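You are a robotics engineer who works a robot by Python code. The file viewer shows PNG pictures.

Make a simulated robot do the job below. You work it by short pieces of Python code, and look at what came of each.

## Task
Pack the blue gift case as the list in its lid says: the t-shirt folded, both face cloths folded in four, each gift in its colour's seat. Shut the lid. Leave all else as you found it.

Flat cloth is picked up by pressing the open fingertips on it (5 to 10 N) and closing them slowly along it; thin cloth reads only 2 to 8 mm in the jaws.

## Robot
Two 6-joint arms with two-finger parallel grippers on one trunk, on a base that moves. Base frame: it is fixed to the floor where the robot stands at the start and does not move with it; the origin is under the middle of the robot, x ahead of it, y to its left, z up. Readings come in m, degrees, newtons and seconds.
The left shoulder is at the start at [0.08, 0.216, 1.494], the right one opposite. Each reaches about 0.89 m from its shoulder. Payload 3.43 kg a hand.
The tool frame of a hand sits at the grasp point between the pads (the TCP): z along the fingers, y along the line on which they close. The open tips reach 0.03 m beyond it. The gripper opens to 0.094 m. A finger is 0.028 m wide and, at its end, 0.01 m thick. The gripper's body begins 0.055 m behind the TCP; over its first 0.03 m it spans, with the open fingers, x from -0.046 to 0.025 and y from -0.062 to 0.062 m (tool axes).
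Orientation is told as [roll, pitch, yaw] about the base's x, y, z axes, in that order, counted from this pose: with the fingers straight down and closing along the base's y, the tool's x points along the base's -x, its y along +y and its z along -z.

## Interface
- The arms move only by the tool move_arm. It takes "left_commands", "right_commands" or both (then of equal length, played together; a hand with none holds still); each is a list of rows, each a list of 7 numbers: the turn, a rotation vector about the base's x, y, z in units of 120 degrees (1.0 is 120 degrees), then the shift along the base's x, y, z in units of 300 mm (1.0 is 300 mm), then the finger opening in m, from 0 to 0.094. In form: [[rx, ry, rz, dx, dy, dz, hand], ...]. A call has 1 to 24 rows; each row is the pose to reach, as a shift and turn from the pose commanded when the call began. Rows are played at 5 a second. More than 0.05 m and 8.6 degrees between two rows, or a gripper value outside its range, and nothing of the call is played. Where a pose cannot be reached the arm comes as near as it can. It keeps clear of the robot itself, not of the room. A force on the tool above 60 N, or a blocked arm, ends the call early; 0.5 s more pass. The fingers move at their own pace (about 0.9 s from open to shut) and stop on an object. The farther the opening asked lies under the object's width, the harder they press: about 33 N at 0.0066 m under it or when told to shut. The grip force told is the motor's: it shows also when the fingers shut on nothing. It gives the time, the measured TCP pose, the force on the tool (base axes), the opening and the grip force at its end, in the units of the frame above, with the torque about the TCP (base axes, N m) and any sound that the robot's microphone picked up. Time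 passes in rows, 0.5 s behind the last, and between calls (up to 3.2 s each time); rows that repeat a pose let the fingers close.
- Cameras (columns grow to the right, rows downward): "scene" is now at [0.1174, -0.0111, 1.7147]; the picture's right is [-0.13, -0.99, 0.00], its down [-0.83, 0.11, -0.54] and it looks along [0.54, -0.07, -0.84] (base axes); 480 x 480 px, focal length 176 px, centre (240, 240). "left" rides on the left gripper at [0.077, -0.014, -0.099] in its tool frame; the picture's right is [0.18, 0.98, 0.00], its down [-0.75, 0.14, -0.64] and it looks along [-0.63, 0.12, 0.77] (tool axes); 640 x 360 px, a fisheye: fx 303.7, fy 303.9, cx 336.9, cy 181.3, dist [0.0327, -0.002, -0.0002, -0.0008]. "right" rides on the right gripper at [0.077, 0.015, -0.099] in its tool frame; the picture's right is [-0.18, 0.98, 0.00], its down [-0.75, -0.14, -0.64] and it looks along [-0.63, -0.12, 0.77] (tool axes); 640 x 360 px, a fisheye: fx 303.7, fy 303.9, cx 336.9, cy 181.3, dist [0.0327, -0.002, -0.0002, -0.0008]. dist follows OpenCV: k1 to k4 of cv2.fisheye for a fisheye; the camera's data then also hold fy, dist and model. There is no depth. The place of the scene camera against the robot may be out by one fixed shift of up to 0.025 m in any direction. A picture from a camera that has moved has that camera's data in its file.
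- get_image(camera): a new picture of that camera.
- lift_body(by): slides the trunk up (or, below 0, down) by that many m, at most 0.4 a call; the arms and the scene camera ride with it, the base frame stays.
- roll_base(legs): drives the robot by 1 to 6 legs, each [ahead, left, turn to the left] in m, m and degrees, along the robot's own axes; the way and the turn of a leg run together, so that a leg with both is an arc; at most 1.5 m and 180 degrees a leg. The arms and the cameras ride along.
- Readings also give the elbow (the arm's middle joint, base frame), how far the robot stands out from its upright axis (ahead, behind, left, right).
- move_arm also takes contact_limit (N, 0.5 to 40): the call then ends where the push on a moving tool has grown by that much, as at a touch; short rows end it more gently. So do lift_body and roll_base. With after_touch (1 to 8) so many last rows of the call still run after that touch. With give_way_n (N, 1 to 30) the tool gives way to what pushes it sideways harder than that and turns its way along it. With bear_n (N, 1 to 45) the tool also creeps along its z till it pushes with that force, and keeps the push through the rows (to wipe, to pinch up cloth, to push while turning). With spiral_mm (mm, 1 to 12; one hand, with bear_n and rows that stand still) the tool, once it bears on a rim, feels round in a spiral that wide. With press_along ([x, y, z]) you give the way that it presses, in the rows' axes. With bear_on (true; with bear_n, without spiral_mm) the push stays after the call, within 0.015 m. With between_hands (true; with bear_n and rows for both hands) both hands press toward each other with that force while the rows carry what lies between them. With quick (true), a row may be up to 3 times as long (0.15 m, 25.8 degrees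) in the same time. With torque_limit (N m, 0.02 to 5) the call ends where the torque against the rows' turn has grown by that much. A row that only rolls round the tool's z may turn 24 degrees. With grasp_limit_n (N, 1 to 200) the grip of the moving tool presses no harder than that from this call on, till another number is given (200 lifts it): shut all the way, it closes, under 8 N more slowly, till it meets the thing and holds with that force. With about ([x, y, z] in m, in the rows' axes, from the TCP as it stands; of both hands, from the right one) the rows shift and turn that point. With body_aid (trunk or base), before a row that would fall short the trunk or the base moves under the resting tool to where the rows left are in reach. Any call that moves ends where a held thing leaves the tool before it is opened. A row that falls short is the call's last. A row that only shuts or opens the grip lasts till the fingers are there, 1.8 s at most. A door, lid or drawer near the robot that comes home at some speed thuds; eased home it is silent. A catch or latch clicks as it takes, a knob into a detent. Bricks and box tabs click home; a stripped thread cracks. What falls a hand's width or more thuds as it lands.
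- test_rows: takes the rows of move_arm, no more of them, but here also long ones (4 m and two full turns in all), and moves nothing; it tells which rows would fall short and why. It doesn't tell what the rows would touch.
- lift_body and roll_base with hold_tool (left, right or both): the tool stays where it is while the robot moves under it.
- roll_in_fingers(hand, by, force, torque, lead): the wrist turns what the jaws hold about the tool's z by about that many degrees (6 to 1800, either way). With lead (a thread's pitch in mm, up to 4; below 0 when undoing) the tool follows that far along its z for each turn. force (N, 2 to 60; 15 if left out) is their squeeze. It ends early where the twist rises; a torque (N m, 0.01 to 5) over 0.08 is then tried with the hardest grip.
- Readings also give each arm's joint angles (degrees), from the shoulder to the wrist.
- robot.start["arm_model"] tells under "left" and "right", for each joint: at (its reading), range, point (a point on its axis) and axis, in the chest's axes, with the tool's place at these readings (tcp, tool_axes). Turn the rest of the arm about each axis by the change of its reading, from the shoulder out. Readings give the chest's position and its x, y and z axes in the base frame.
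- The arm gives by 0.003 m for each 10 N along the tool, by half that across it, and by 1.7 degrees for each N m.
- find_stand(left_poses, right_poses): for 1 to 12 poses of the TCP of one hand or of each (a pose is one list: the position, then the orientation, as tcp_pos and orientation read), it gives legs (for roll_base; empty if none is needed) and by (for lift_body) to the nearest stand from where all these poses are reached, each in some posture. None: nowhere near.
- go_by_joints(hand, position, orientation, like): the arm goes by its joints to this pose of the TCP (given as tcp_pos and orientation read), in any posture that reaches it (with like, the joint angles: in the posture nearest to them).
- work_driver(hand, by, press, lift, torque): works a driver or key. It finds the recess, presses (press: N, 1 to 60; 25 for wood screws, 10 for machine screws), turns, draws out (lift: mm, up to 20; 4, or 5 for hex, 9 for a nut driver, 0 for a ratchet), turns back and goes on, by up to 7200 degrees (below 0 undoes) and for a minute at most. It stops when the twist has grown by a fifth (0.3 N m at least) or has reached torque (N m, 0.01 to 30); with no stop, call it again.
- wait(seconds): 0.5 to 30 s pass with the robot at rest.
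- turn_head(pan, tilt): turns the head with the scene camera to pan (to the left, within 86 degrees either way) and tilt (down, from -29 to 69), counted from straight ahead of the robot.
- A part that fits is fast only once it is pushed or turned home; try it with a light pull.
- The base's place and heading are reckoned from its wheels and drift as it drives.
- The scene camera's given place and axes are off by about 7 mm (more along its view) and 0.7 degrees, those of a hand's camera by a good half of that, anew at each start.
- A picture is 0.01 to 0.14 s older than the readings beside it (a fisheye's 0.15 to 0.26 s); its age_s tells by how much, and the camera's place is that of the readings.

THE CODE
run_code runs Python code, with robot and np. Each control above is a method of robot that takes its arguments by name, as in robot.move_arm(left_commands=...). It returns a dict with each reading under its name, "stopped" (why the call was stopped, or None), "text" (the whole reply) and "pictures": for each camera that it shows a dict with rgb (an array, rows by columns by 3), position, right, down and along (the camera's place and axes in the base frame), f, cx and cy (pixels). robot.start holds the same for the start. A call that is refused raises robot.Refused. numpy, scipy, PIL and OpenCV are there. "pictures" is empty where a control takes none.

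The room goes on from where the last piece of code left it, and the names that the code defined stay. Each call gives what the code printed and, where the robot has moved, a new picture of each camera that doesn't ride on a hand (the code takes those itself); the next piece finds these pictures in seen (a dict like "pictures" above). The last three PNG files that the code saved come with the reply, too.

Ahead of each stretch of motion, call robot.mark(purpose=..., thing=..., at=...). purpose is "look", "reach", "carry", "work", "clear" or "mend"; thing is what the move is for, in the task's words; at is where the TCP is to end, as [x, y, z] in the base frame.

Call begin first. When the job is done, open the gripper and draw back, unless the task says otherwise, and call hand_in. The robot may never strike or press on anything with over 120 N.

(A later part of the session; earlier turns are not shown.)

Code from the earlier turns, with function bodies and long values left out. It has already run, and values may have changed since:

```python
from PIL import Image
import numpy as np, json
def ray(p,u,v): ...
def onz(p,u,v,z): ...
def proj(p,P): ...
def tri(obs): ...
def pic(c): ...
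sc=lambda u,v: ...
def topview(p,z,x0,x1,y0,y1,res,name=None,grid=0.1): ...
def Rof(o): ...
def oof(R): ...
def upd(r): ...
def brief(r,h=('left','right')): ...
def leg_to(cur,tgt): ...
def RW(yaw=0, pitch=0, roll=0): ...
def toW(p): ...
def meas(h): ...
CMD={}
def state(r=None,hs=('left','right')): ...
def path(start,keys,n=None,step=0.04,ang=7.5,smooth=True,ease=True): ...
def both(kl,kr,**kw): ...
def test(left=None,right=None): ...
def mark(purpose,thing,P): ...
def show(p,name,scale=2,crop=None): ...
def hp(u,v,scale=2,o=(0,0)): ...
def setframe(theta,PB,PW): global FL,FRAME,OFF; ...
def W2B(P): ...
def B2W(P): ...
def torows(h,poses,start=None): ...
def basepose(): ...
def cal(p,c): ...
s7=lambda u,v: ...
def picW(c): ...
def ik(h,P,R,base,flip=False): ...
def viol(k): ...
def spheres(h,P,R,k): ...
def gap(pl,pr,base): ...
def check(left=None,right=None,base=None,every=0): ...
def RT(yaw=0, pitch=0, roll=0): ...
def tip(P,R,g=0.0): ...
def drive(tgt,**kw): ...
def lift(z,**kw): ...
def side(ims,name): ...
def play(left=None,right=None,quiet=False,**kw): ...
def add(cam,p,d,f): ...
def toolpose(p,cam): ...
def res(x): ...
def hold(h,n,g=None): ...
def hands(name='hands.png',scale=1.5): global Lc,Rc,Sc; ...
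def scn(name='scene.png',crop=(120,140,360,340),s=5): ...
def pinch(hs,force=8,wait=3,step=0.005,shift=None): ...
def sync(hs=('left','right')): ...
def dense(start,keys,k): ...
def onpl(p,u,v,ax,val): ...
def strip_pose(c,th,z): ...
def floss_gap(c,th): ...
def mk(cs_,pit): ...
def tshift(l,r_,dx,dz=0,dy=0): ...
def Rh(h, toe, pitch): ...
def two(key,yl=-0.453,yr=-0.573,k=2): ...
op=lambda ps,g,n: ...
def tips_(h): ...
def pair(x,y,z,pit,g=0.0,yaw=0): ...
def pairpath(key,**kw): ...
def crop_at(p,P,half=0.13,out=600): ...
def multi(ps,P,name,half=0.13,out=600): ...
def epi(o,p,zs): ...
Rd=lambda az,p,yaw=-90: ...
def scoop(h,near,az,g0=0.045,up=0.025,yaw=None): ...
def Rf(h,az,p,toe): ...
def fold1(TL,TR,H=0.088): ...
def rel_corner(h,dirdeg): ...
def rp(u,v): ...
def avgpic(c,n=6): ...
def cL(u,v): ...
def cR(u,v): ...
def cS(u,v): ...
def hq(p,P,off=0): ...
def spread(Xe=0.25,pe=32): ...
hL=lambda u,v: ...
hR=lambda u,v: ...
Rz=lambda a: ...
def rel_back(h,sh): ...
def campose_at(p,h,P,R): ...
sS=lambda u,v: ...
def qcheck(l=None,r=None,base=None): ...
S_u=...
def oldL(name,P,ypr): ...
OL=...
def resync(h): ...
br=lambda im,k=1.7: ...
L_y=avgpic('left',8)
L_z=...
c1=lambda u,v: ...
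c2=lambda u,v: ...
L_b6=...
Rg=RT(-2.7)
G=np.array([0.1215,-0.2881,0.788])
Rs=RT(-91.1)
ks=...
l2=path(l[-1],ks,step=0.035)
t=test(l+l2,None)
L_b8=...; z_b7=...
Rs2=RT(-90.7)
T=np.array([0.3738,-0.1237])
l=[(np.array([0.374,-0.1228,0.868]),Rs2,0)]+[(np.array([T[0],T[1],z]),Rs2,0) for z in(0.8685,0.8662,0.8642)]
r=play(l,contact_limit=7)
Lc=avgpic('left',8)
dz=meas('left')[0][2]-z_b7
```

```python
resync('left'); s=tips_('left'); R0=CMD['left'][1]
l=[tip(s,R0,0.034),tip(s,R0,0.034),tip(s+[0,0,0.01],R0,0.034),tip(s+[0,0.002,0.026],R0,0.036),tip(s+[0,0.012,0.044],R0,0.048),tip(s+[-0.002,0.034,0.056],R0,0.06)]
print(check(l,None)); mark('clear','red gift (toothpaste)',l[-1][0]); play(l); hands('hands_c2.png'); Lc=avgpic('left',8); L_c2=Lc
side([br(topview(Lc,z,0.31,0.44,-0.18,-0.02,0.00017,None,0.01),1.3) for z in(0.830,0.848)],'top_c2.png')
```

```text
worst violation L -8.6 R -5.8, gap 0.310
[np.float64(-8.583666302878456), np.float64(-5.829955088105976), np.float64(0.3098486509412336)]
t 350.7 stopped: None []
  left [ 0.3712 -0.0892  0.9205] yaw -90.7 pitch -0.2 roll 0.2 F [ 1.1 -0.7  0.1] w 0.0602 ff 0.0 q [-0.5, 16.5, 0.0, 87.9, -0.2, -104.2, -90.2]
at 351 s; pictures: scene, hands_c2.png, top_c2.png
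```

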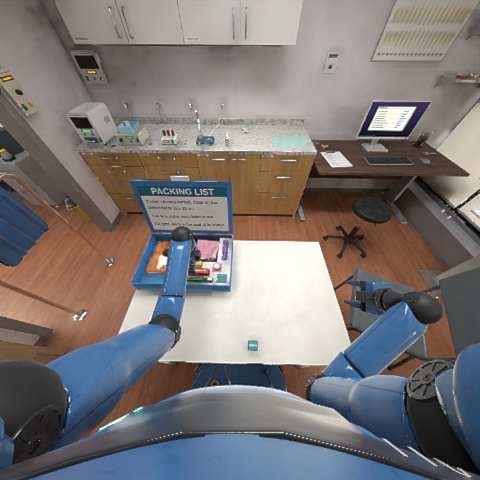

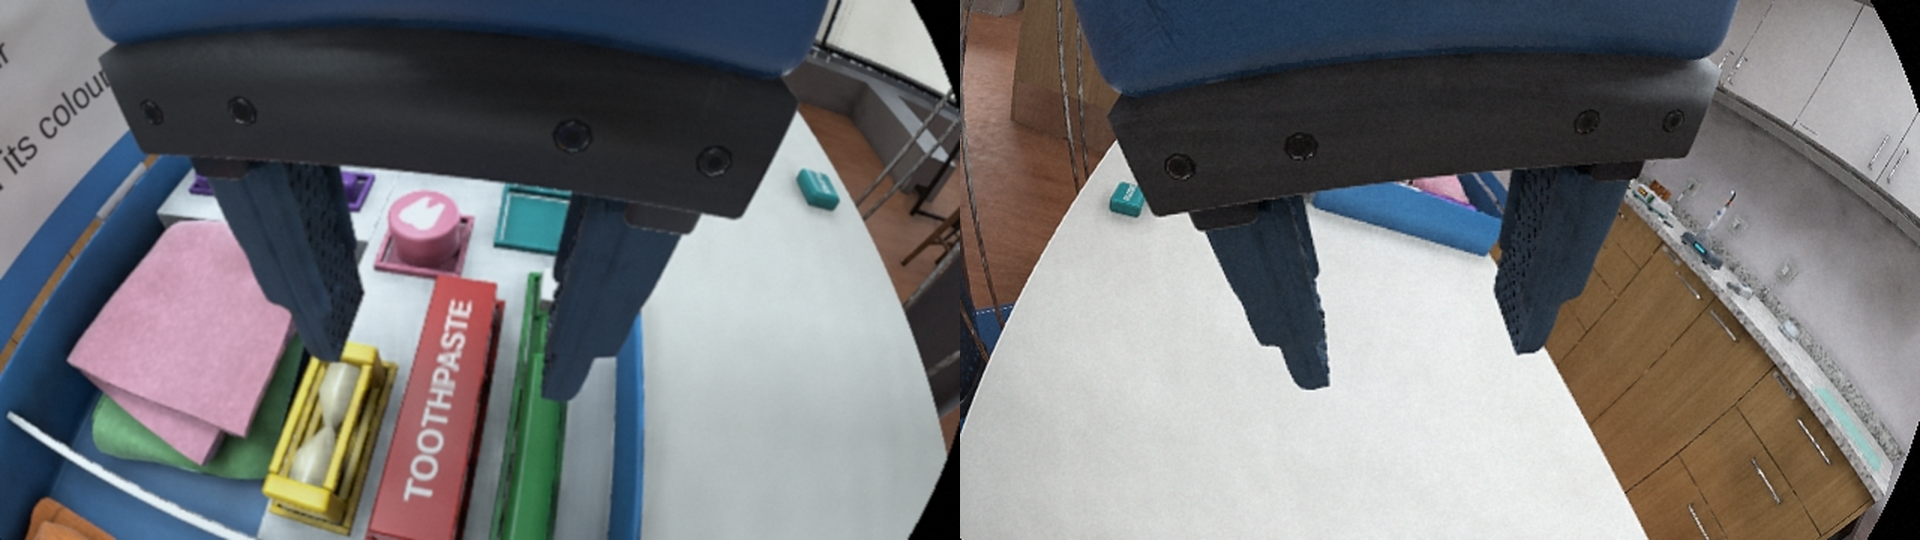

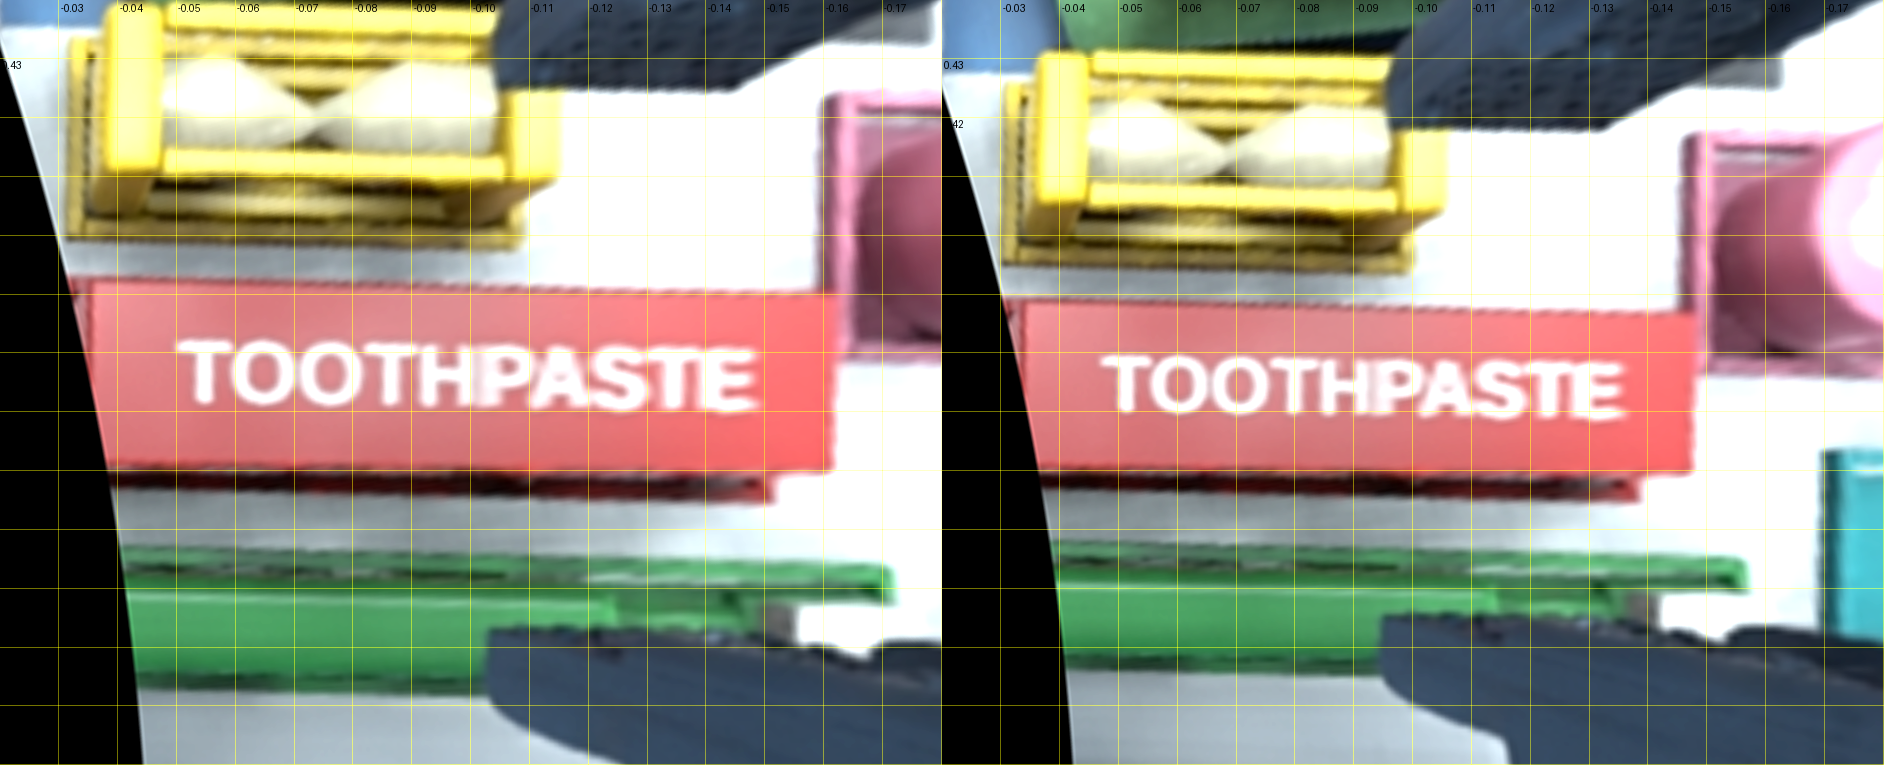

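```python
resync('left'); resync('right'); CMD['right']=(CMD['right'][0],CMD['right'][1],0.06)
kl=[tip((0.37,-0.03,0.905),RT(-90,2),0.07),tip((0.385,0.03,0.915),RT(-90,3),0.08)]
kr=[tip((0.15,-0.56,0.93),RT(90,16,6),0.06),tip((0.08,-0.40,0.865),RT(89,3,1),0.06),tip((0.062,-0.356,0.825),RT(88,0),0.06)]
l,r=both(kl,kr,step=0.038)
g=[tip((0.062,-0.354,z),RT(88),0.05) for z in(0.805,0.786)]
print(len(l),check(l,r)); t=test(l+[l[-1]]*2,r+g); print(t)
if 'every row is in reach' in t:
    mark('reach','teal gift (floss)',(0.062,-0.354,0.816)); play(l,r); hands('hands_c3.png'); Lc=avgpic('left',8); L_c3=Lc; Rc=avgpic('right',8); R_c3=Rc
    side([br(topview(Rc,z,0.025,0.10,-0.39,-0.315,0.00012,None,0.01),1.0) for z in(0.78,0.796,0.802)],'top_c3.png')
    br(Image.fromarray(Lc['rgb']).rotate(180).crop((180,110,420,290)).resize((1440,1080),Image.BICUBIC),1.3).save('zoom_c3.png')
```

```text
worst violation L -7.8 R -6.6, gap 0.201
12 [np.float64(-7.828204607963244), np.float64(-6.572987985352185), np.float64(0.20070438168301058)]
right hand would fall short: row 3, 4, 5, 6, 7, 8, 9, 10, 11, 12, 13, 14 (row 3: the arm would meet the robot's body; short by 0.032 m and 3.0 degrees; another posture of the arm reaches the last pose; with body_aid the robot looks for a place from which the rows are in reach)
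at 351 s; pictures: scene
```

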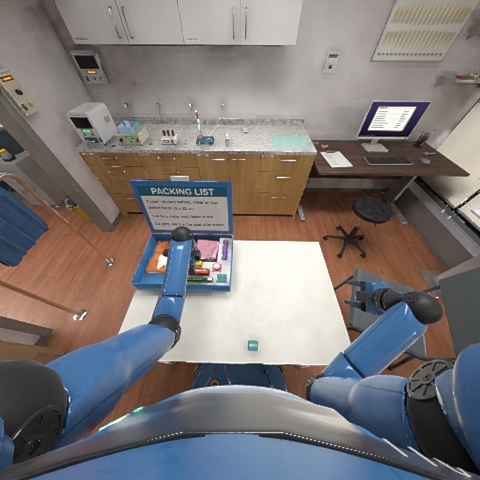

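```python
kr=[tip((0.225,-0.60,0.95),RT(90,16,6),0.06),tip((0.17,-0.44,0.89),RT(90,5,2),0.06),tip((0.085,-0.365,0.85),RT(88,0,0),0.06),tip((0.063,-0.355,0.825),RT(88,0),0.06)]
l,r=both(kl,kr,step=0.038)
print(len(l),check(l,r,every=3)); t=test(l+[l[-1]]*2,r+g); print(t)
if 'every row is in reach' in t:
    mark('reach','teal gift (floss)',(0.062,-0.354,0.816)); play(l,r); hands('hands_c3.png'); Lc=avgpic('left',8); L_c3=Lc; Rc=avgpic('right',8); R_c3=Rc
    side([br(topview(Rc,z,0.025,0.10,-0.39,-0.315,0.00012,None,0.01),1.0) for z in(0.78,0.796,0.802)],'top_c3.png')
    br(Image.fromarray(Lc['rgb']).rotate(180).crop((180,110,420,290)).resize((1440,1080),Image.BICUBIC),1.3).save('zoom_c3.png')
```

```text
0 [ 0.37 -0.08  0.92] [   0.   16.   89.    0. -104.   91.] 0.54 | [ 0.2  -0.69  1.01] [  45.   -7.  129.   26. -106. -122.] 0.362 gap 0.312 el z 1.08 1.06
3 [ 0.37 -0.05  0.93] [   4.   16.   90.   -0. -105.   94.] 0.533 | [ 0.22 -0.58  0.97] [  19.  -12.  129.   10. -104. -105.] 0.364 gap 0.314 el z 1.08 1.06
6 [ 0.37 -0.02  0.94] [   9.   16.   91.   -0. -105.   99.] 0.53 | [ 0.18 -0.46  0.93] [ -10.  -17.  126.    1. -102.  -79.] 0.377 gap 0.312 el z 1.08 1.06
9 [0.38 0.01 0.94] [  12.   18.   89.   -1. -105.  102.] 0.537 | [ 0.11 -0.38  0.89] [ -36.  -20.  122.   -0. -101.  -52.] 0.397 gap 0.219 el z 1.09 1.07
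11 [0.38 0.03 0.94] [  14.   20.   87.   -1. -104.  104.] 0.544 | [ 0.06 -0.36  0.86] [-48. -22. 117.   0. -95. -41.] 0.422 gap 0.200 el z 1.09 1.07
worst violation L -7.8 R -6.8, gap 0.200
12 [np.float64(-7.828204607963244), np.float64(-6.822804704764636), np.float64(0.19969260057685662)]
every row is in reach
t 353.5 stopped: None []
  left [0.3845 0.0295 0.9446] yaw -90.1 pitch 0.1 roll 2.4 F [-0.3  1.5  0.1] w 0.0802 ff 0.0 q [14.2, 20.2, 0.0, 86.7, 0.8, -104.6, -104.1]
  right [ 0.063  -0.3555  0.8549] yaw 88.1 pitch -0.2 roll -0.2 F [ 0.3 -1.3 -1.3] w 0.0592 ff 0.1 q [-47.9, -21.8, 0.0, 116.7, -0.3, -95.0, -40.3]
at 353 s; pictures: scene, hands_c3.png, top_c3.png, zoom_c3.png
```

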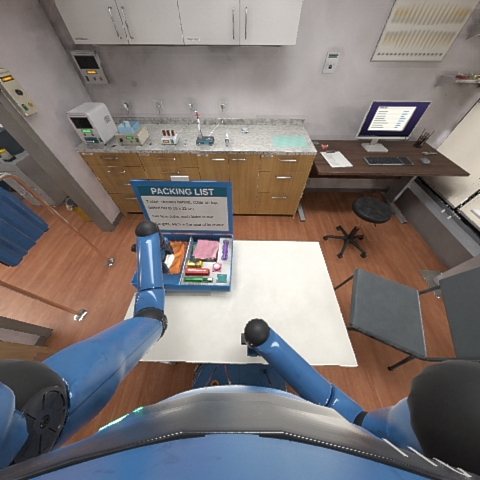

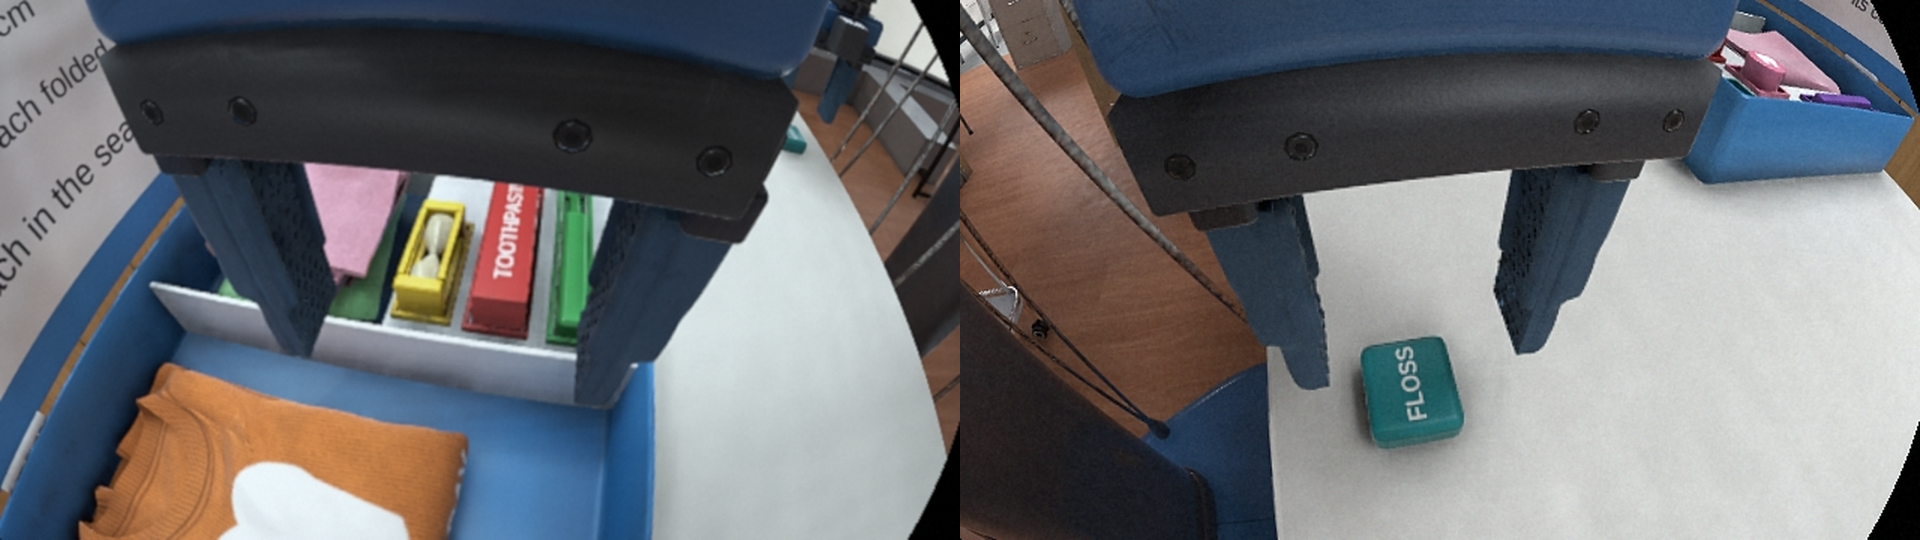

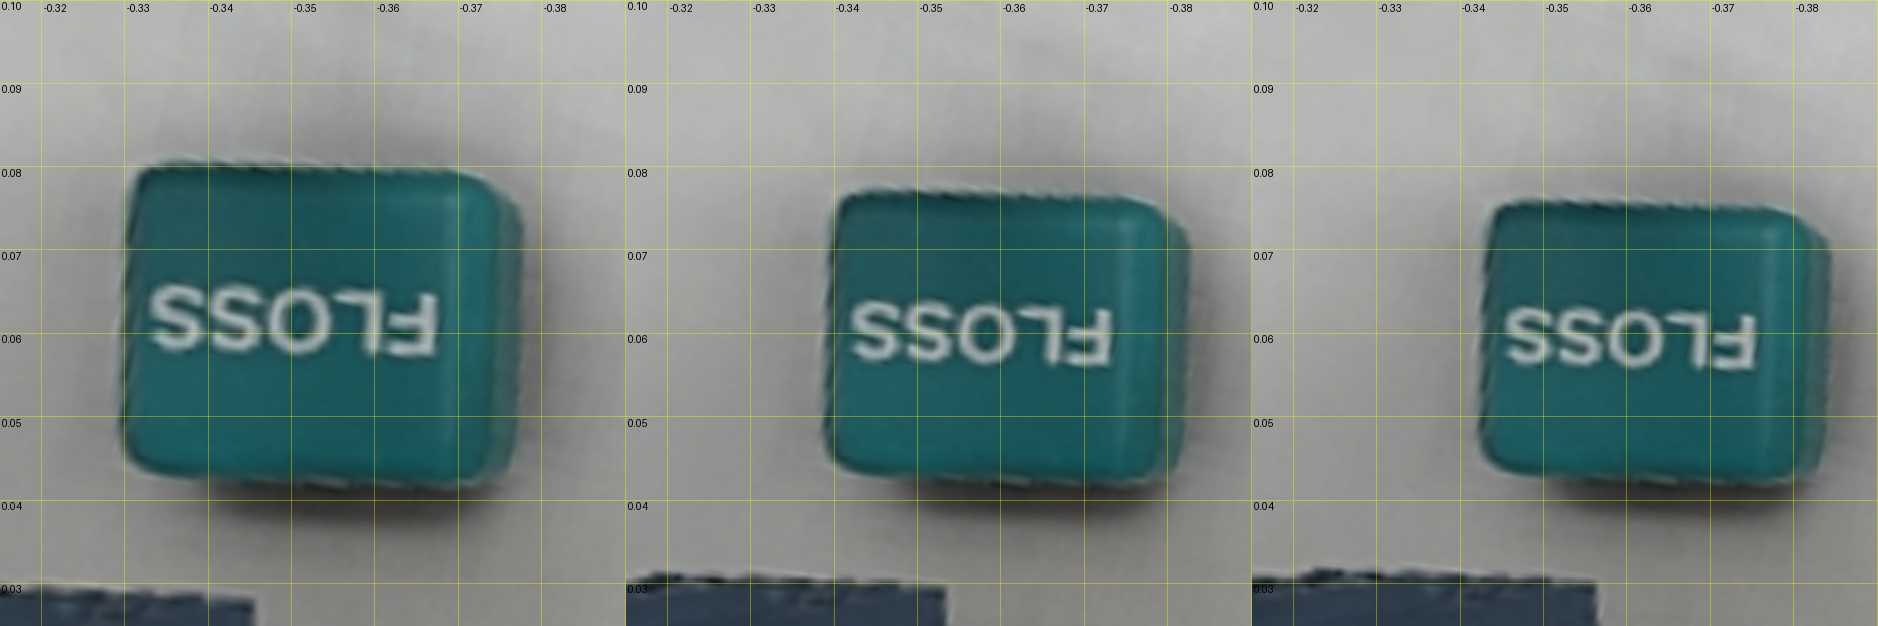

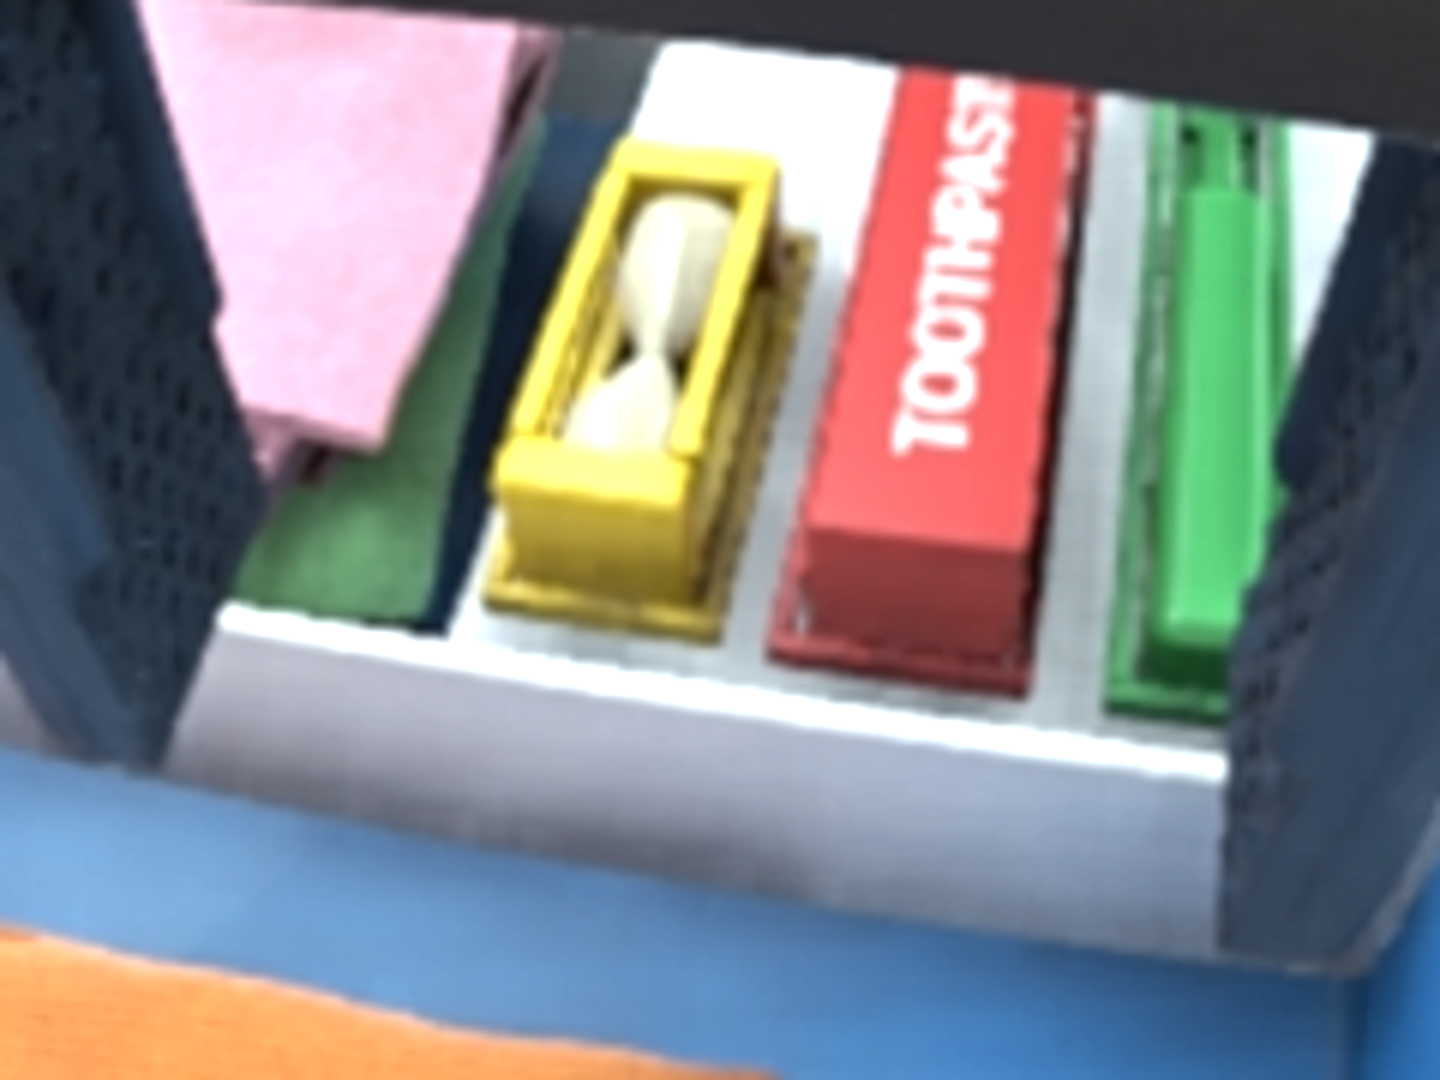

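```python
resync('right'); Rg=RT(87.5); G=np.array([0.0597,-0.358,0.786])
r=path(CMD['right'],[tip(G,Rg,0.05)],n=4); r+=[tip(G,Rg,0.05),tip(G,Rg,0.0)]
Rs=RT(88.9)
ks=[tip(G+[0.006,0.002,0.035],RT(87.6)),tip((0.13,-0.325,0.866),RT(88,1)),tip((0.24,-0.265,0.89),RT(88.5,1)),tip((0.322,-0.224,0.884),RT(88.9)),tip((0.343,-0.215,0.864),Rs),tip((0.343,-0.215,0.845),Rs)]
r2=path(r[-1],ks,step=0.035)
print(len(r2),check(None,r+r2)); t=test(None,r+r2); print(t)
if 'every row is in reach' in t:
    mark('reach','teal gift (floss)',r[-1][0]); play(None,r,grasp_limit_n=15); R_c4=avgpic('right',4); z_c4=meas('right')[0][2]
    mark('carry','teal gift (floss)',(0.343,-0.215,0.862)); play(None,r2); hands('hands_c5.png'); Rc=avgpic('right',8); R_c5=Rc
    dz=meas('right')[0][2]-z_c4; print(dz)
    side([br(topview(Rc,z,0.30,0.385,-0.26,-0.17,0.00014,None,0.01),1.5) for z in(0.830,0.780+dz,0.795+dz)],'top_c5.png')
```

```text
worst violation L -8.8 R -6.1, gap 0.133
12 [np.float64(-8.808753023351102), np.float64(-6.059668915609834), np.float64(0.1329656499370841)]
every row is in reach
t 356.0 stopped: None []
  right [ 0.0599 -0.3573  0.8158] yaw 87.5 pitch 0.3 roll 0.1 F [ 0.1 -0.8  1.1] w 0.0352 ff 12.4 q [-47.7, -21.9, 0.0, 109.7, 0.2, -87.6, -39.9]
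t 358.9 stopped: None []
  right [ 0.343  -0.2146  0.8752] yaw 88.5 pitch 0.2 roll -0.2 F [ 0.1 -1.6 -0.8] w 0.0352 ff 16.3 q [-35.3, 28.6, 0.0, 61.1, 0.1, -89.3, -53.3]
0.05940000000000001
at 359 s; pictures: scene, hands_c5.png, top_c5.png
```

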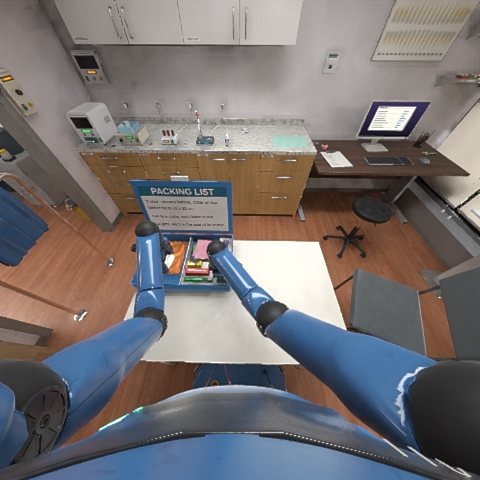

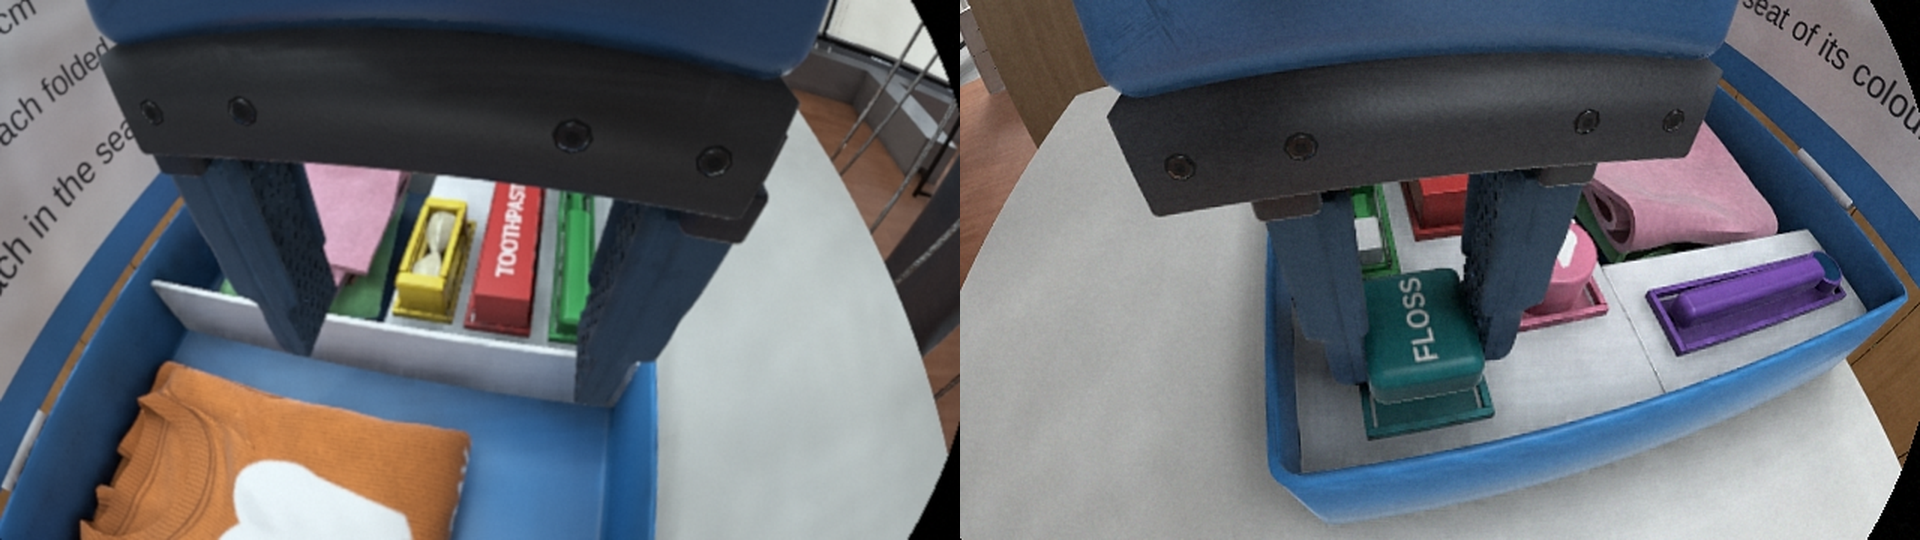

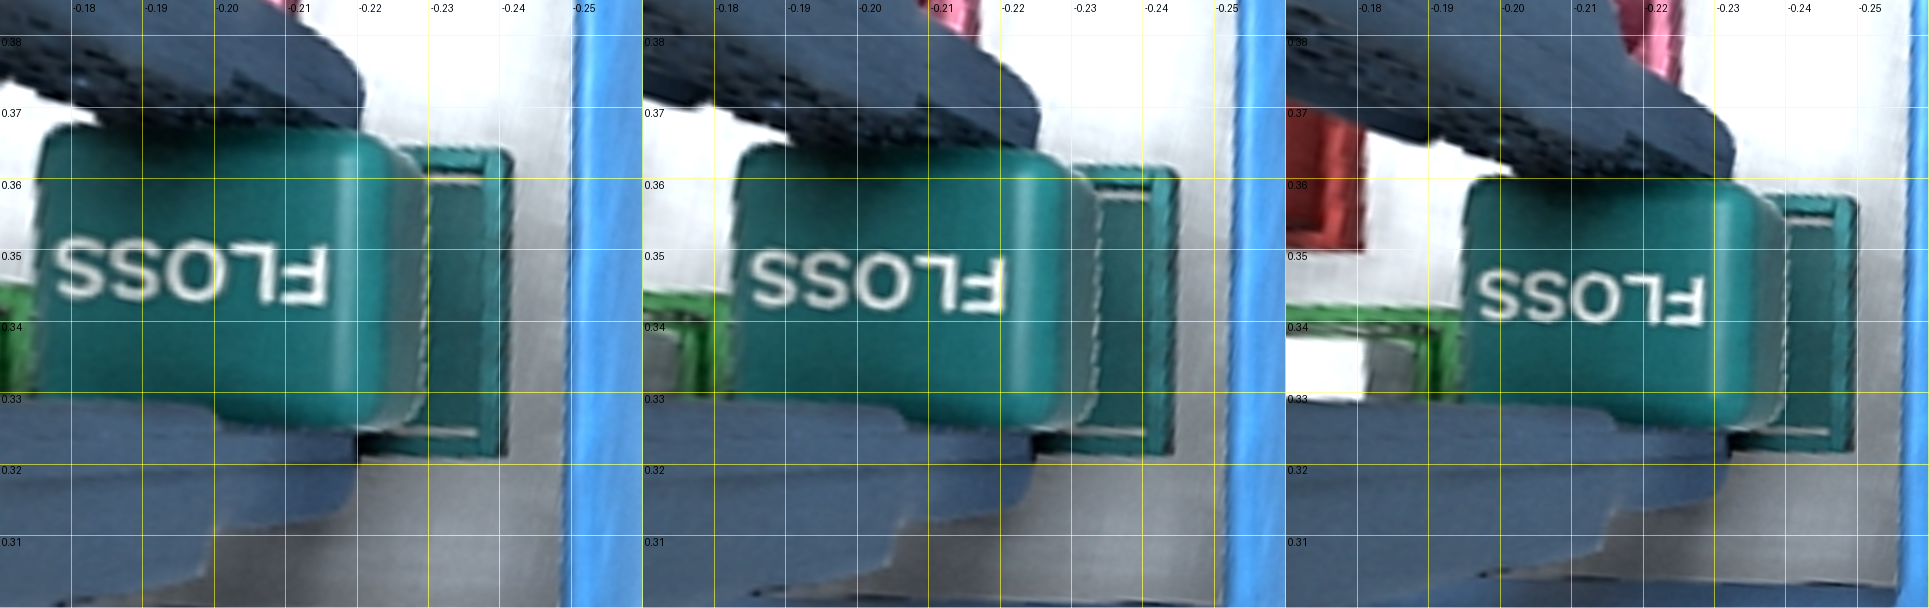

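```python
resync('right'); T=np.array([0.3433,-0.2157])
r=[(np.array([T[0],T[1],z]),Rs,0) for z in(0.870,0.866,0.8625)]
mark('carry','teal gift (floss)',r[-1][0]); play(None,r,contact_limit=7); Rc=avgpic('right',8); R_c6=Rc
side([br(topview(Rc,0.830,0.30,0.385,-0.26,-0.17,0.00014,None,0.01),1.5),br(Image.fromarray(R_c5['rgb']).rotate(180).crop((445,155,605,245)).resize((1080,608),Image.BICUBIC),1.5)],'top_c6.png')
Sc=avgpic('scene',8)
side([br(Image.fromarray(p['rgb']).crop(c).resize((900,500),Image.BICUBIC),1.1) for p,c in((Sc,(162,170,198,190)),(S_u,(155,148,191,168)))],'tab.png')
```

```text
t 359.8 stopped: None []
  right [ 0.3436 -0.2158  0.8632] yaw 89.1 pitch 0.2 roll 0.3 F [-0.5 -1.5  1.4] w 0.0352 ff 15.9 q [-35.0, 29.2, 0.0, 57.8, 0.4, -87.1, -54.1]
at 360 s; pictures: scene, top_c6.png, tab.png
```

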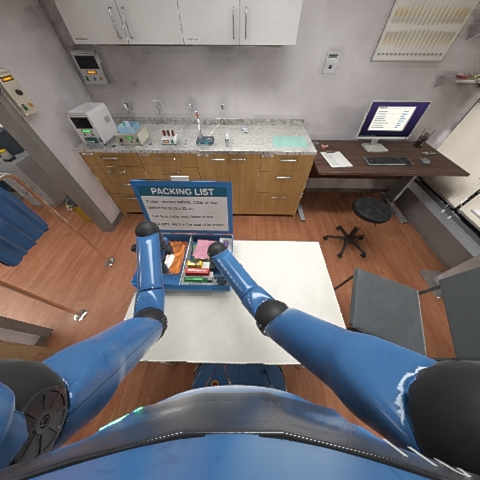

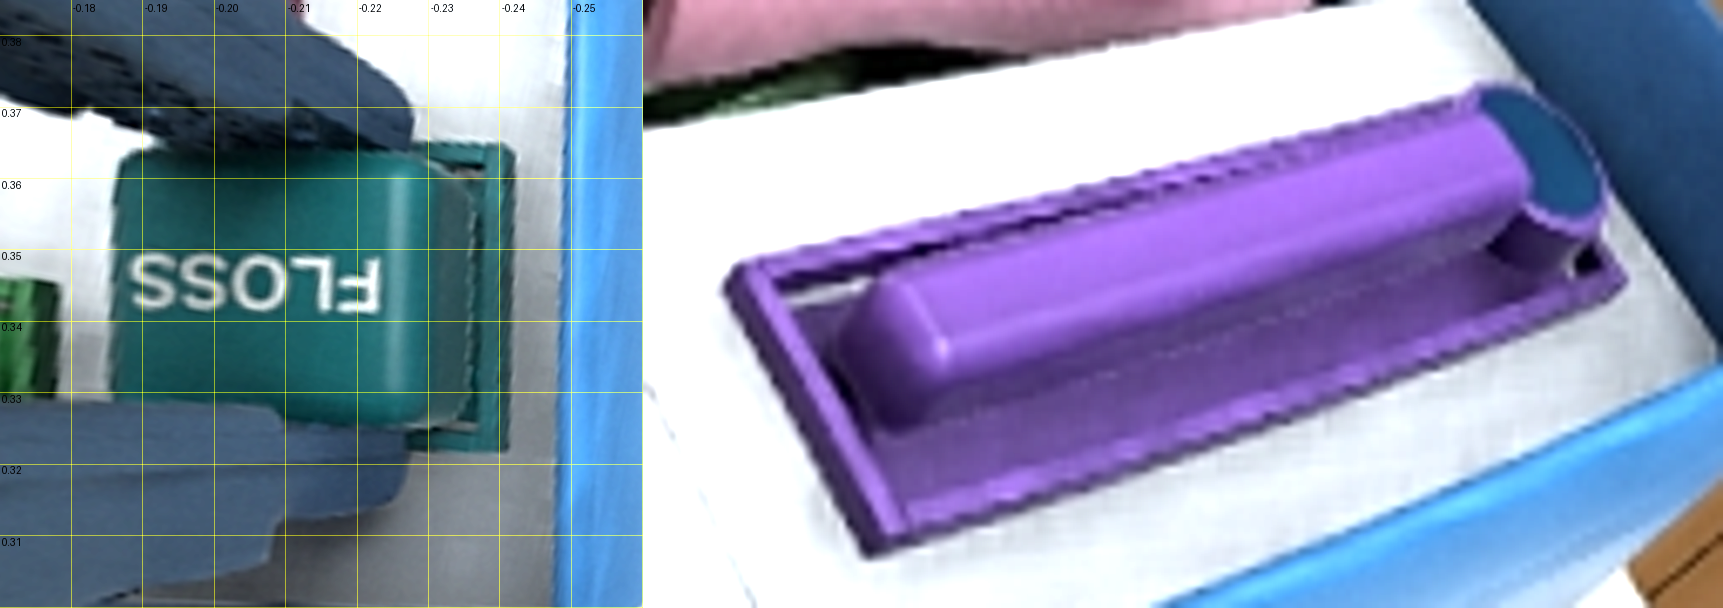

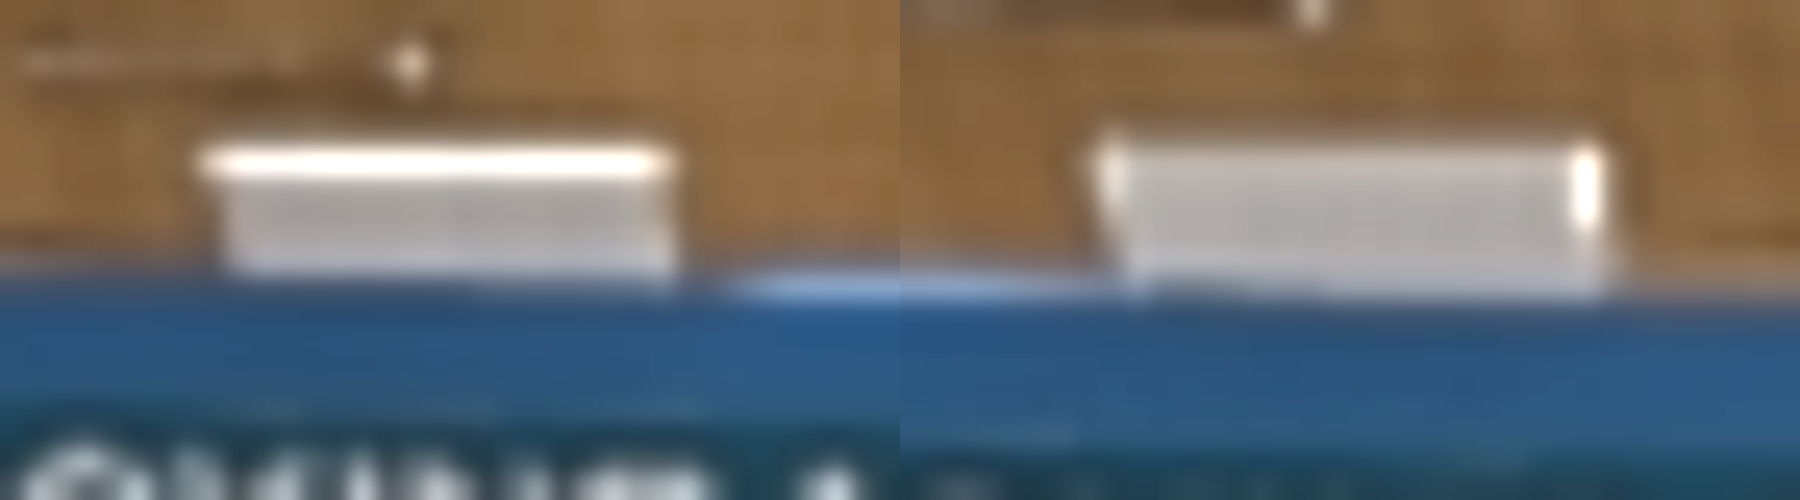

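```python
OL['c']=oldL('hands_d.png',[0.3755,-0.4304,1.1851],(-0.1,30.1,0.0))
print('hinge R',tri([(OL['r'],*hL(796,316)),(L_y,*hL(493,241)),(R_c5,*hR(1826,177))]))
print('hinge L',tri([(OL['r'],*hL(320,278)),(L_c3,*hL(22,450))]))
print('paper corner BR',tri([(OL['r'],*hL(887,285)),(OL['p'],*hL(845,213)),(OL['q'],*hL(862,166))]))
print('lid corner BR',tri([(OL['r'],*hL(903,315)),(OL['p'],*hL(853,265)),(OL['q'],*hL(868,218))]))
side([Image.fromarray(p['rgb']).crop(c).resize((960,640),Image.BICUBIC) for p,c in((Sc,(122,168,242,248)),(S_u,(115,148,235,228)))],'lid_sc.png')
```

```text
hinge R (array([ 0.6049, -0.1763,  0.8562]), array([0.0001, 0.0003, 0.0003]))
hinge L (array([0.5985, 0.1131, 0.8661]), array([0.0022, 0.0022]))
paper corner BR (array([ 0.6113, -0.2448,  0.8804]), array([0.0005, 0.0024, 0.0021]))
lid corner BR (array([ 0.6112, -0.2783,  0.855 ]), array([0.002 , 0.0021, 0.0026]))
at 360 s; pictures: lid_sc.png
```

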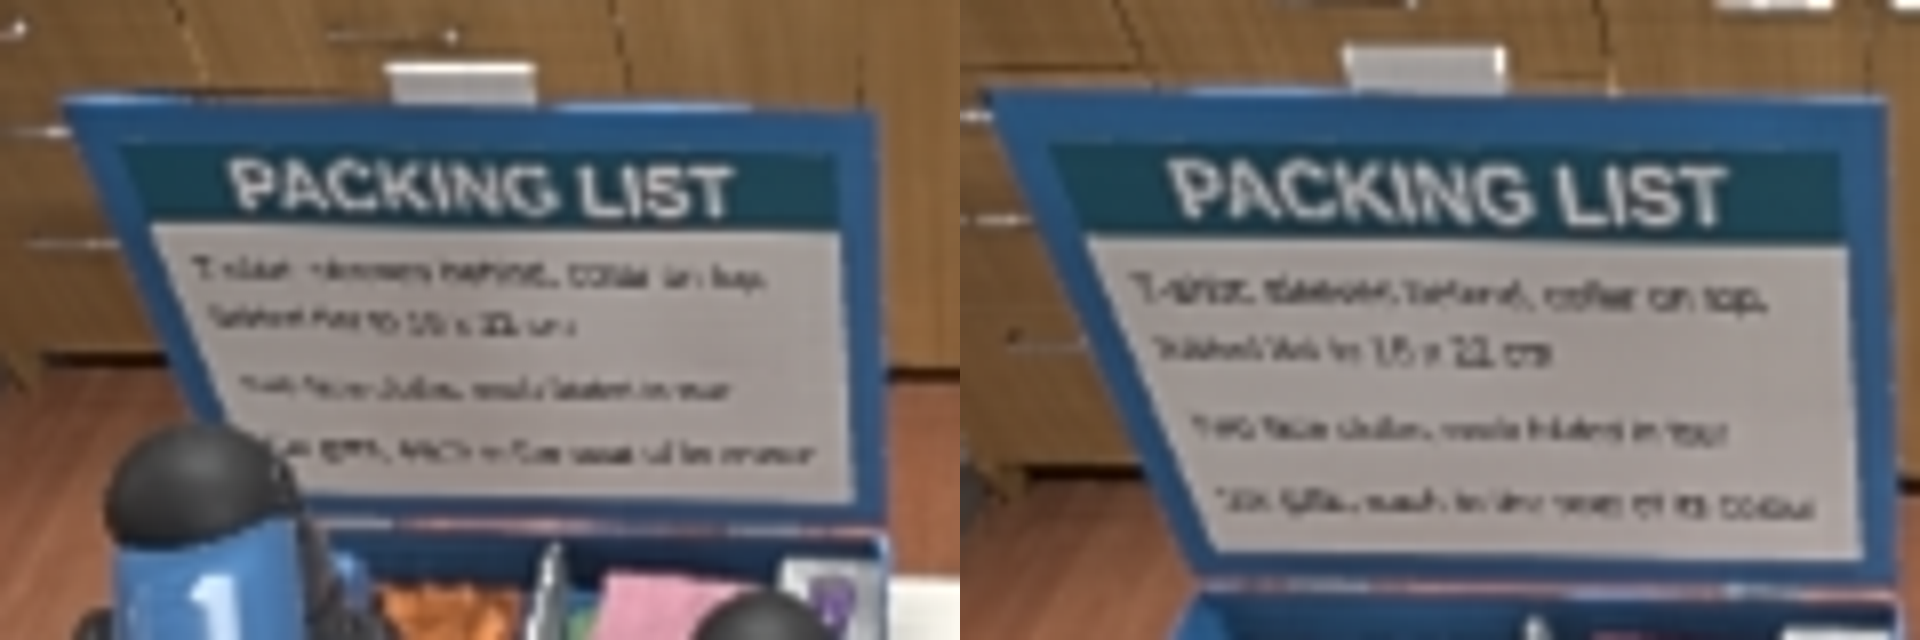

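```python
s1=lambda u,v:(Sc,122+(u+0.5)/8-0.5,168+(v+0.5)/8-0.5); s2=lambda u,v:(S_u,115+(u-960+0.5)/8-0.5,148+(v+0.5)/8-0.5)
cc=lambda u,v:(OL['c'],*hL(u,v))
print('top left',tri([s1(64,100),s2(986,92),cc(45,155)]))
print('top right',tri([s1(876,112),s2(1884,100),cc(322,167)]))
print('header BL',tri([s1(152,226),s2(1087,235),cc(53,224)]))
print('header BR',tri([s1(838,235),s2(1846,249),cc(297,248)]))
print('paper BL',tri([s2(1216,550),cc(62,352),(OL['r'],*hL(235,237))]))
print('paper BR',tri([s1(853,501),s2(1862,559),cc(292,432),(OL['r'],*hL(887,285))]))
print('tab TL',tri([s1(388,66),s2(1345,48)]),'tab TR',tri([s1(535,68),s2(1504,48)]))
print('tab BL',tri([s1(395,102),s2(1353,92)]),'tab BR',tri([s1(536,104),s2(1506,94)]))
br(Image.fromarray(OL['c']['rgb']).rotate(180).crop((10,85,240,135)).resize((1840,400),Image.BICUBIC),1.3).save('lid_top_c.png')
```

```text
top left (array([ 0.406 , -0.1467,  1.4157]), array([0.1192, 0.1348, 0.2502]))
top right (array([ 0.4426, -0.3867,  1.3158]), array([0.102 , 0.1053, 0.2054]))
header BL (array([ 0.3485, -0.1825,  1.4165]), array([0.1123, 0.1314, 0.2394]))
header BR (array([ 0.3981, -0.376 ,  1.3056]), array([0.1054, 0.1108, 0.2137]))
paper BL (array([ 0.2412, -0.2748,  1.361 ]), array([0.13  , 0.2308, 0.1292]))
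paper BR (array([ 0.5218, -0.349 ,  0.9738]), array([0.0976, 0.0948, 0.3255, 0.1651]))
tab TL (array([0.6829, 0.0028, 1.1782]), array([0.0015, 0.0015])) tab TR (array([ 0.6711, -0.0827,  1.1835]), array([0.0006, 0.0006]))
tab BL (array([0.6806, 0.0056, 1.1565]), array([0.0013, 0.0013])) tab BR (array([ 0.6758, -0.0759,  1.1573]), array([0.0004, 0.0004]))
at 360 s; pictures: lid_top_c.png
```

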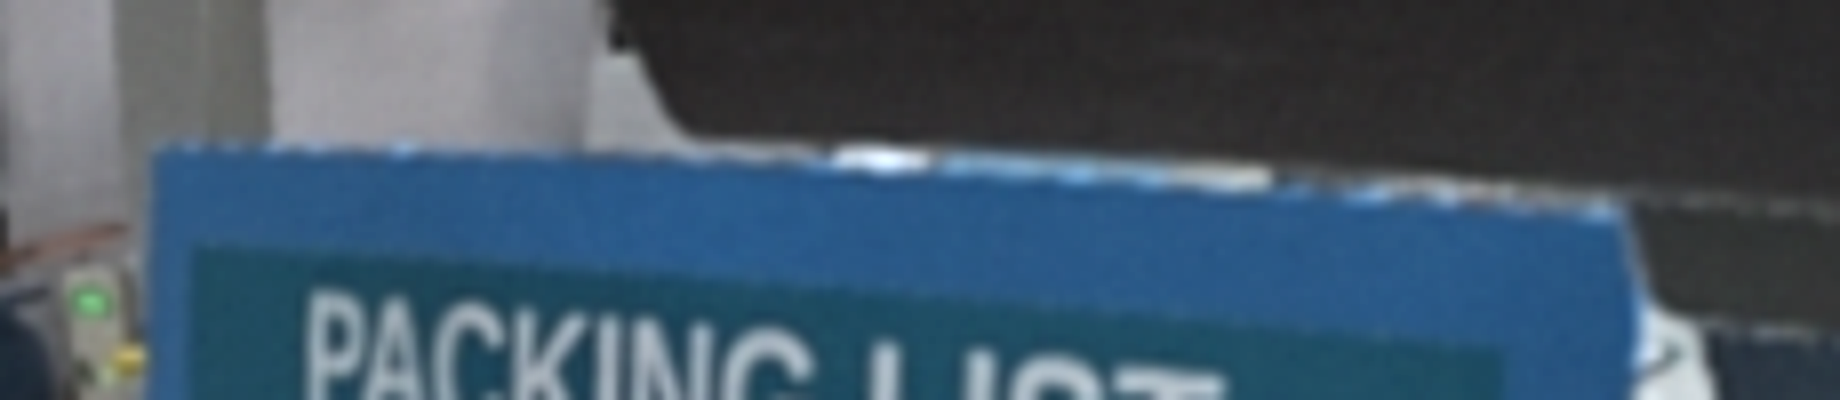

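```python
q=campose_at(picW('left'),'left',np.array([0.3755,-0.4304,1.1851]),RW(-0.1,30.1,0.0)); q['rgb']=OL['c']['rgb']; OL['c']=q
def pr(n,x): print(n,np.round(x[0],4),np.round(x[1],4))
pr('top left',tri([s1(64,100),s2(986,92),cc(45,155)]))
pr('top right',tri([s1(876,112),s2(1884,100),cc(319,167)]))
pr('header BL',tri([s1(152,226),s2(1087,235),cc(53,224)]))
pr('header BR',tri([s1(838,235),s2(1846,249),cc(297,248)]))
pr('paper BL',tri([s2(1216,550),cc(62,352),(OL['r'],*hL(235,237))]))
pr('paper BR',tri([s1(853,501),s2(1862,559),cc(292,432),(OL['r'],*hL(887,285))]))
for n,pts in(('tab TL',[s1(388,66),s2(1345,48)]),('tab TR',[s1(535,68),s2(1504,48)]),('tab BL',[s1(395,102),s2(1353,92)]),('tab BR',[s1(536,104),s2(1506,94)])):
    print(n,[[np.round(onpl(*p,0,x),3) for p in pts] for x in(0.67,0.685)])
print('front rim',[np.round(onz(L_z,*hL(*uv),0.855),4) for uv in((100,166),(360,185),(700,234),(807,251))])
```

```text
top left [0.6659 0.1871 1.1649] [0.0037 0.003  0.0058]
top right [ 0.6485 -0.2708  1.1665] [0.002  0.0019 0.0035]
header BL [0.6692 0.1828 1.0718] [0.0051 0.0094 0.0145]
header BR [ 0.6467 -0.2458  1.0845] [0.0014 0.0016 0.0005]
paper BL [0.6234 0.182  0.8755] [0.0049 0.0049 0.0034]
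paper BR [ 0.6104 -0.243   0.882 ] [0.0012 0.001  0.0007 0.0001]
tab TL [[array([ 6.700e-01, -1.000e-03,  1.186e+00]), array([ 0.67 , -0.005,  1.185])], [array([0.685, 0.005, 1.177]), array([0.685, 0.002, 1.177])]]
tab TR [[array([ 0.67 , -0.082,  1.184]), array([ 0.67 , -0.084,  1.184])], [array([ 0.685, -0.077,  1.174]), array([ 0.685, -0.079,  1.177])]]
tab BL [[array([0.67 , 0.002, 1.163]), array([ 6.700e-01, -1.000e-03,  1.162e+00])], [array([0.685, 0.009, 1.153]), array([0.685, 0.006, 1.154])]]
tab BR [[array([ 0.67 , -0.077,  1.161]), array([ 0.67 , -0.078,  1.161])], [array([ 0.685, -0.072,  1.151]), array([ 0.685, -0.073,  1.152])]]
front rim [array([0.298, 0.053, 0.855]), array([ 0.2957, -0.0856,  0.855 ]), array([ 0.2925, -0.2053,  0.855 ]), array([ 0.2933, -0.2523,  0.855 ])]
at 360 s; pictures: none, as the robot has not moved
```

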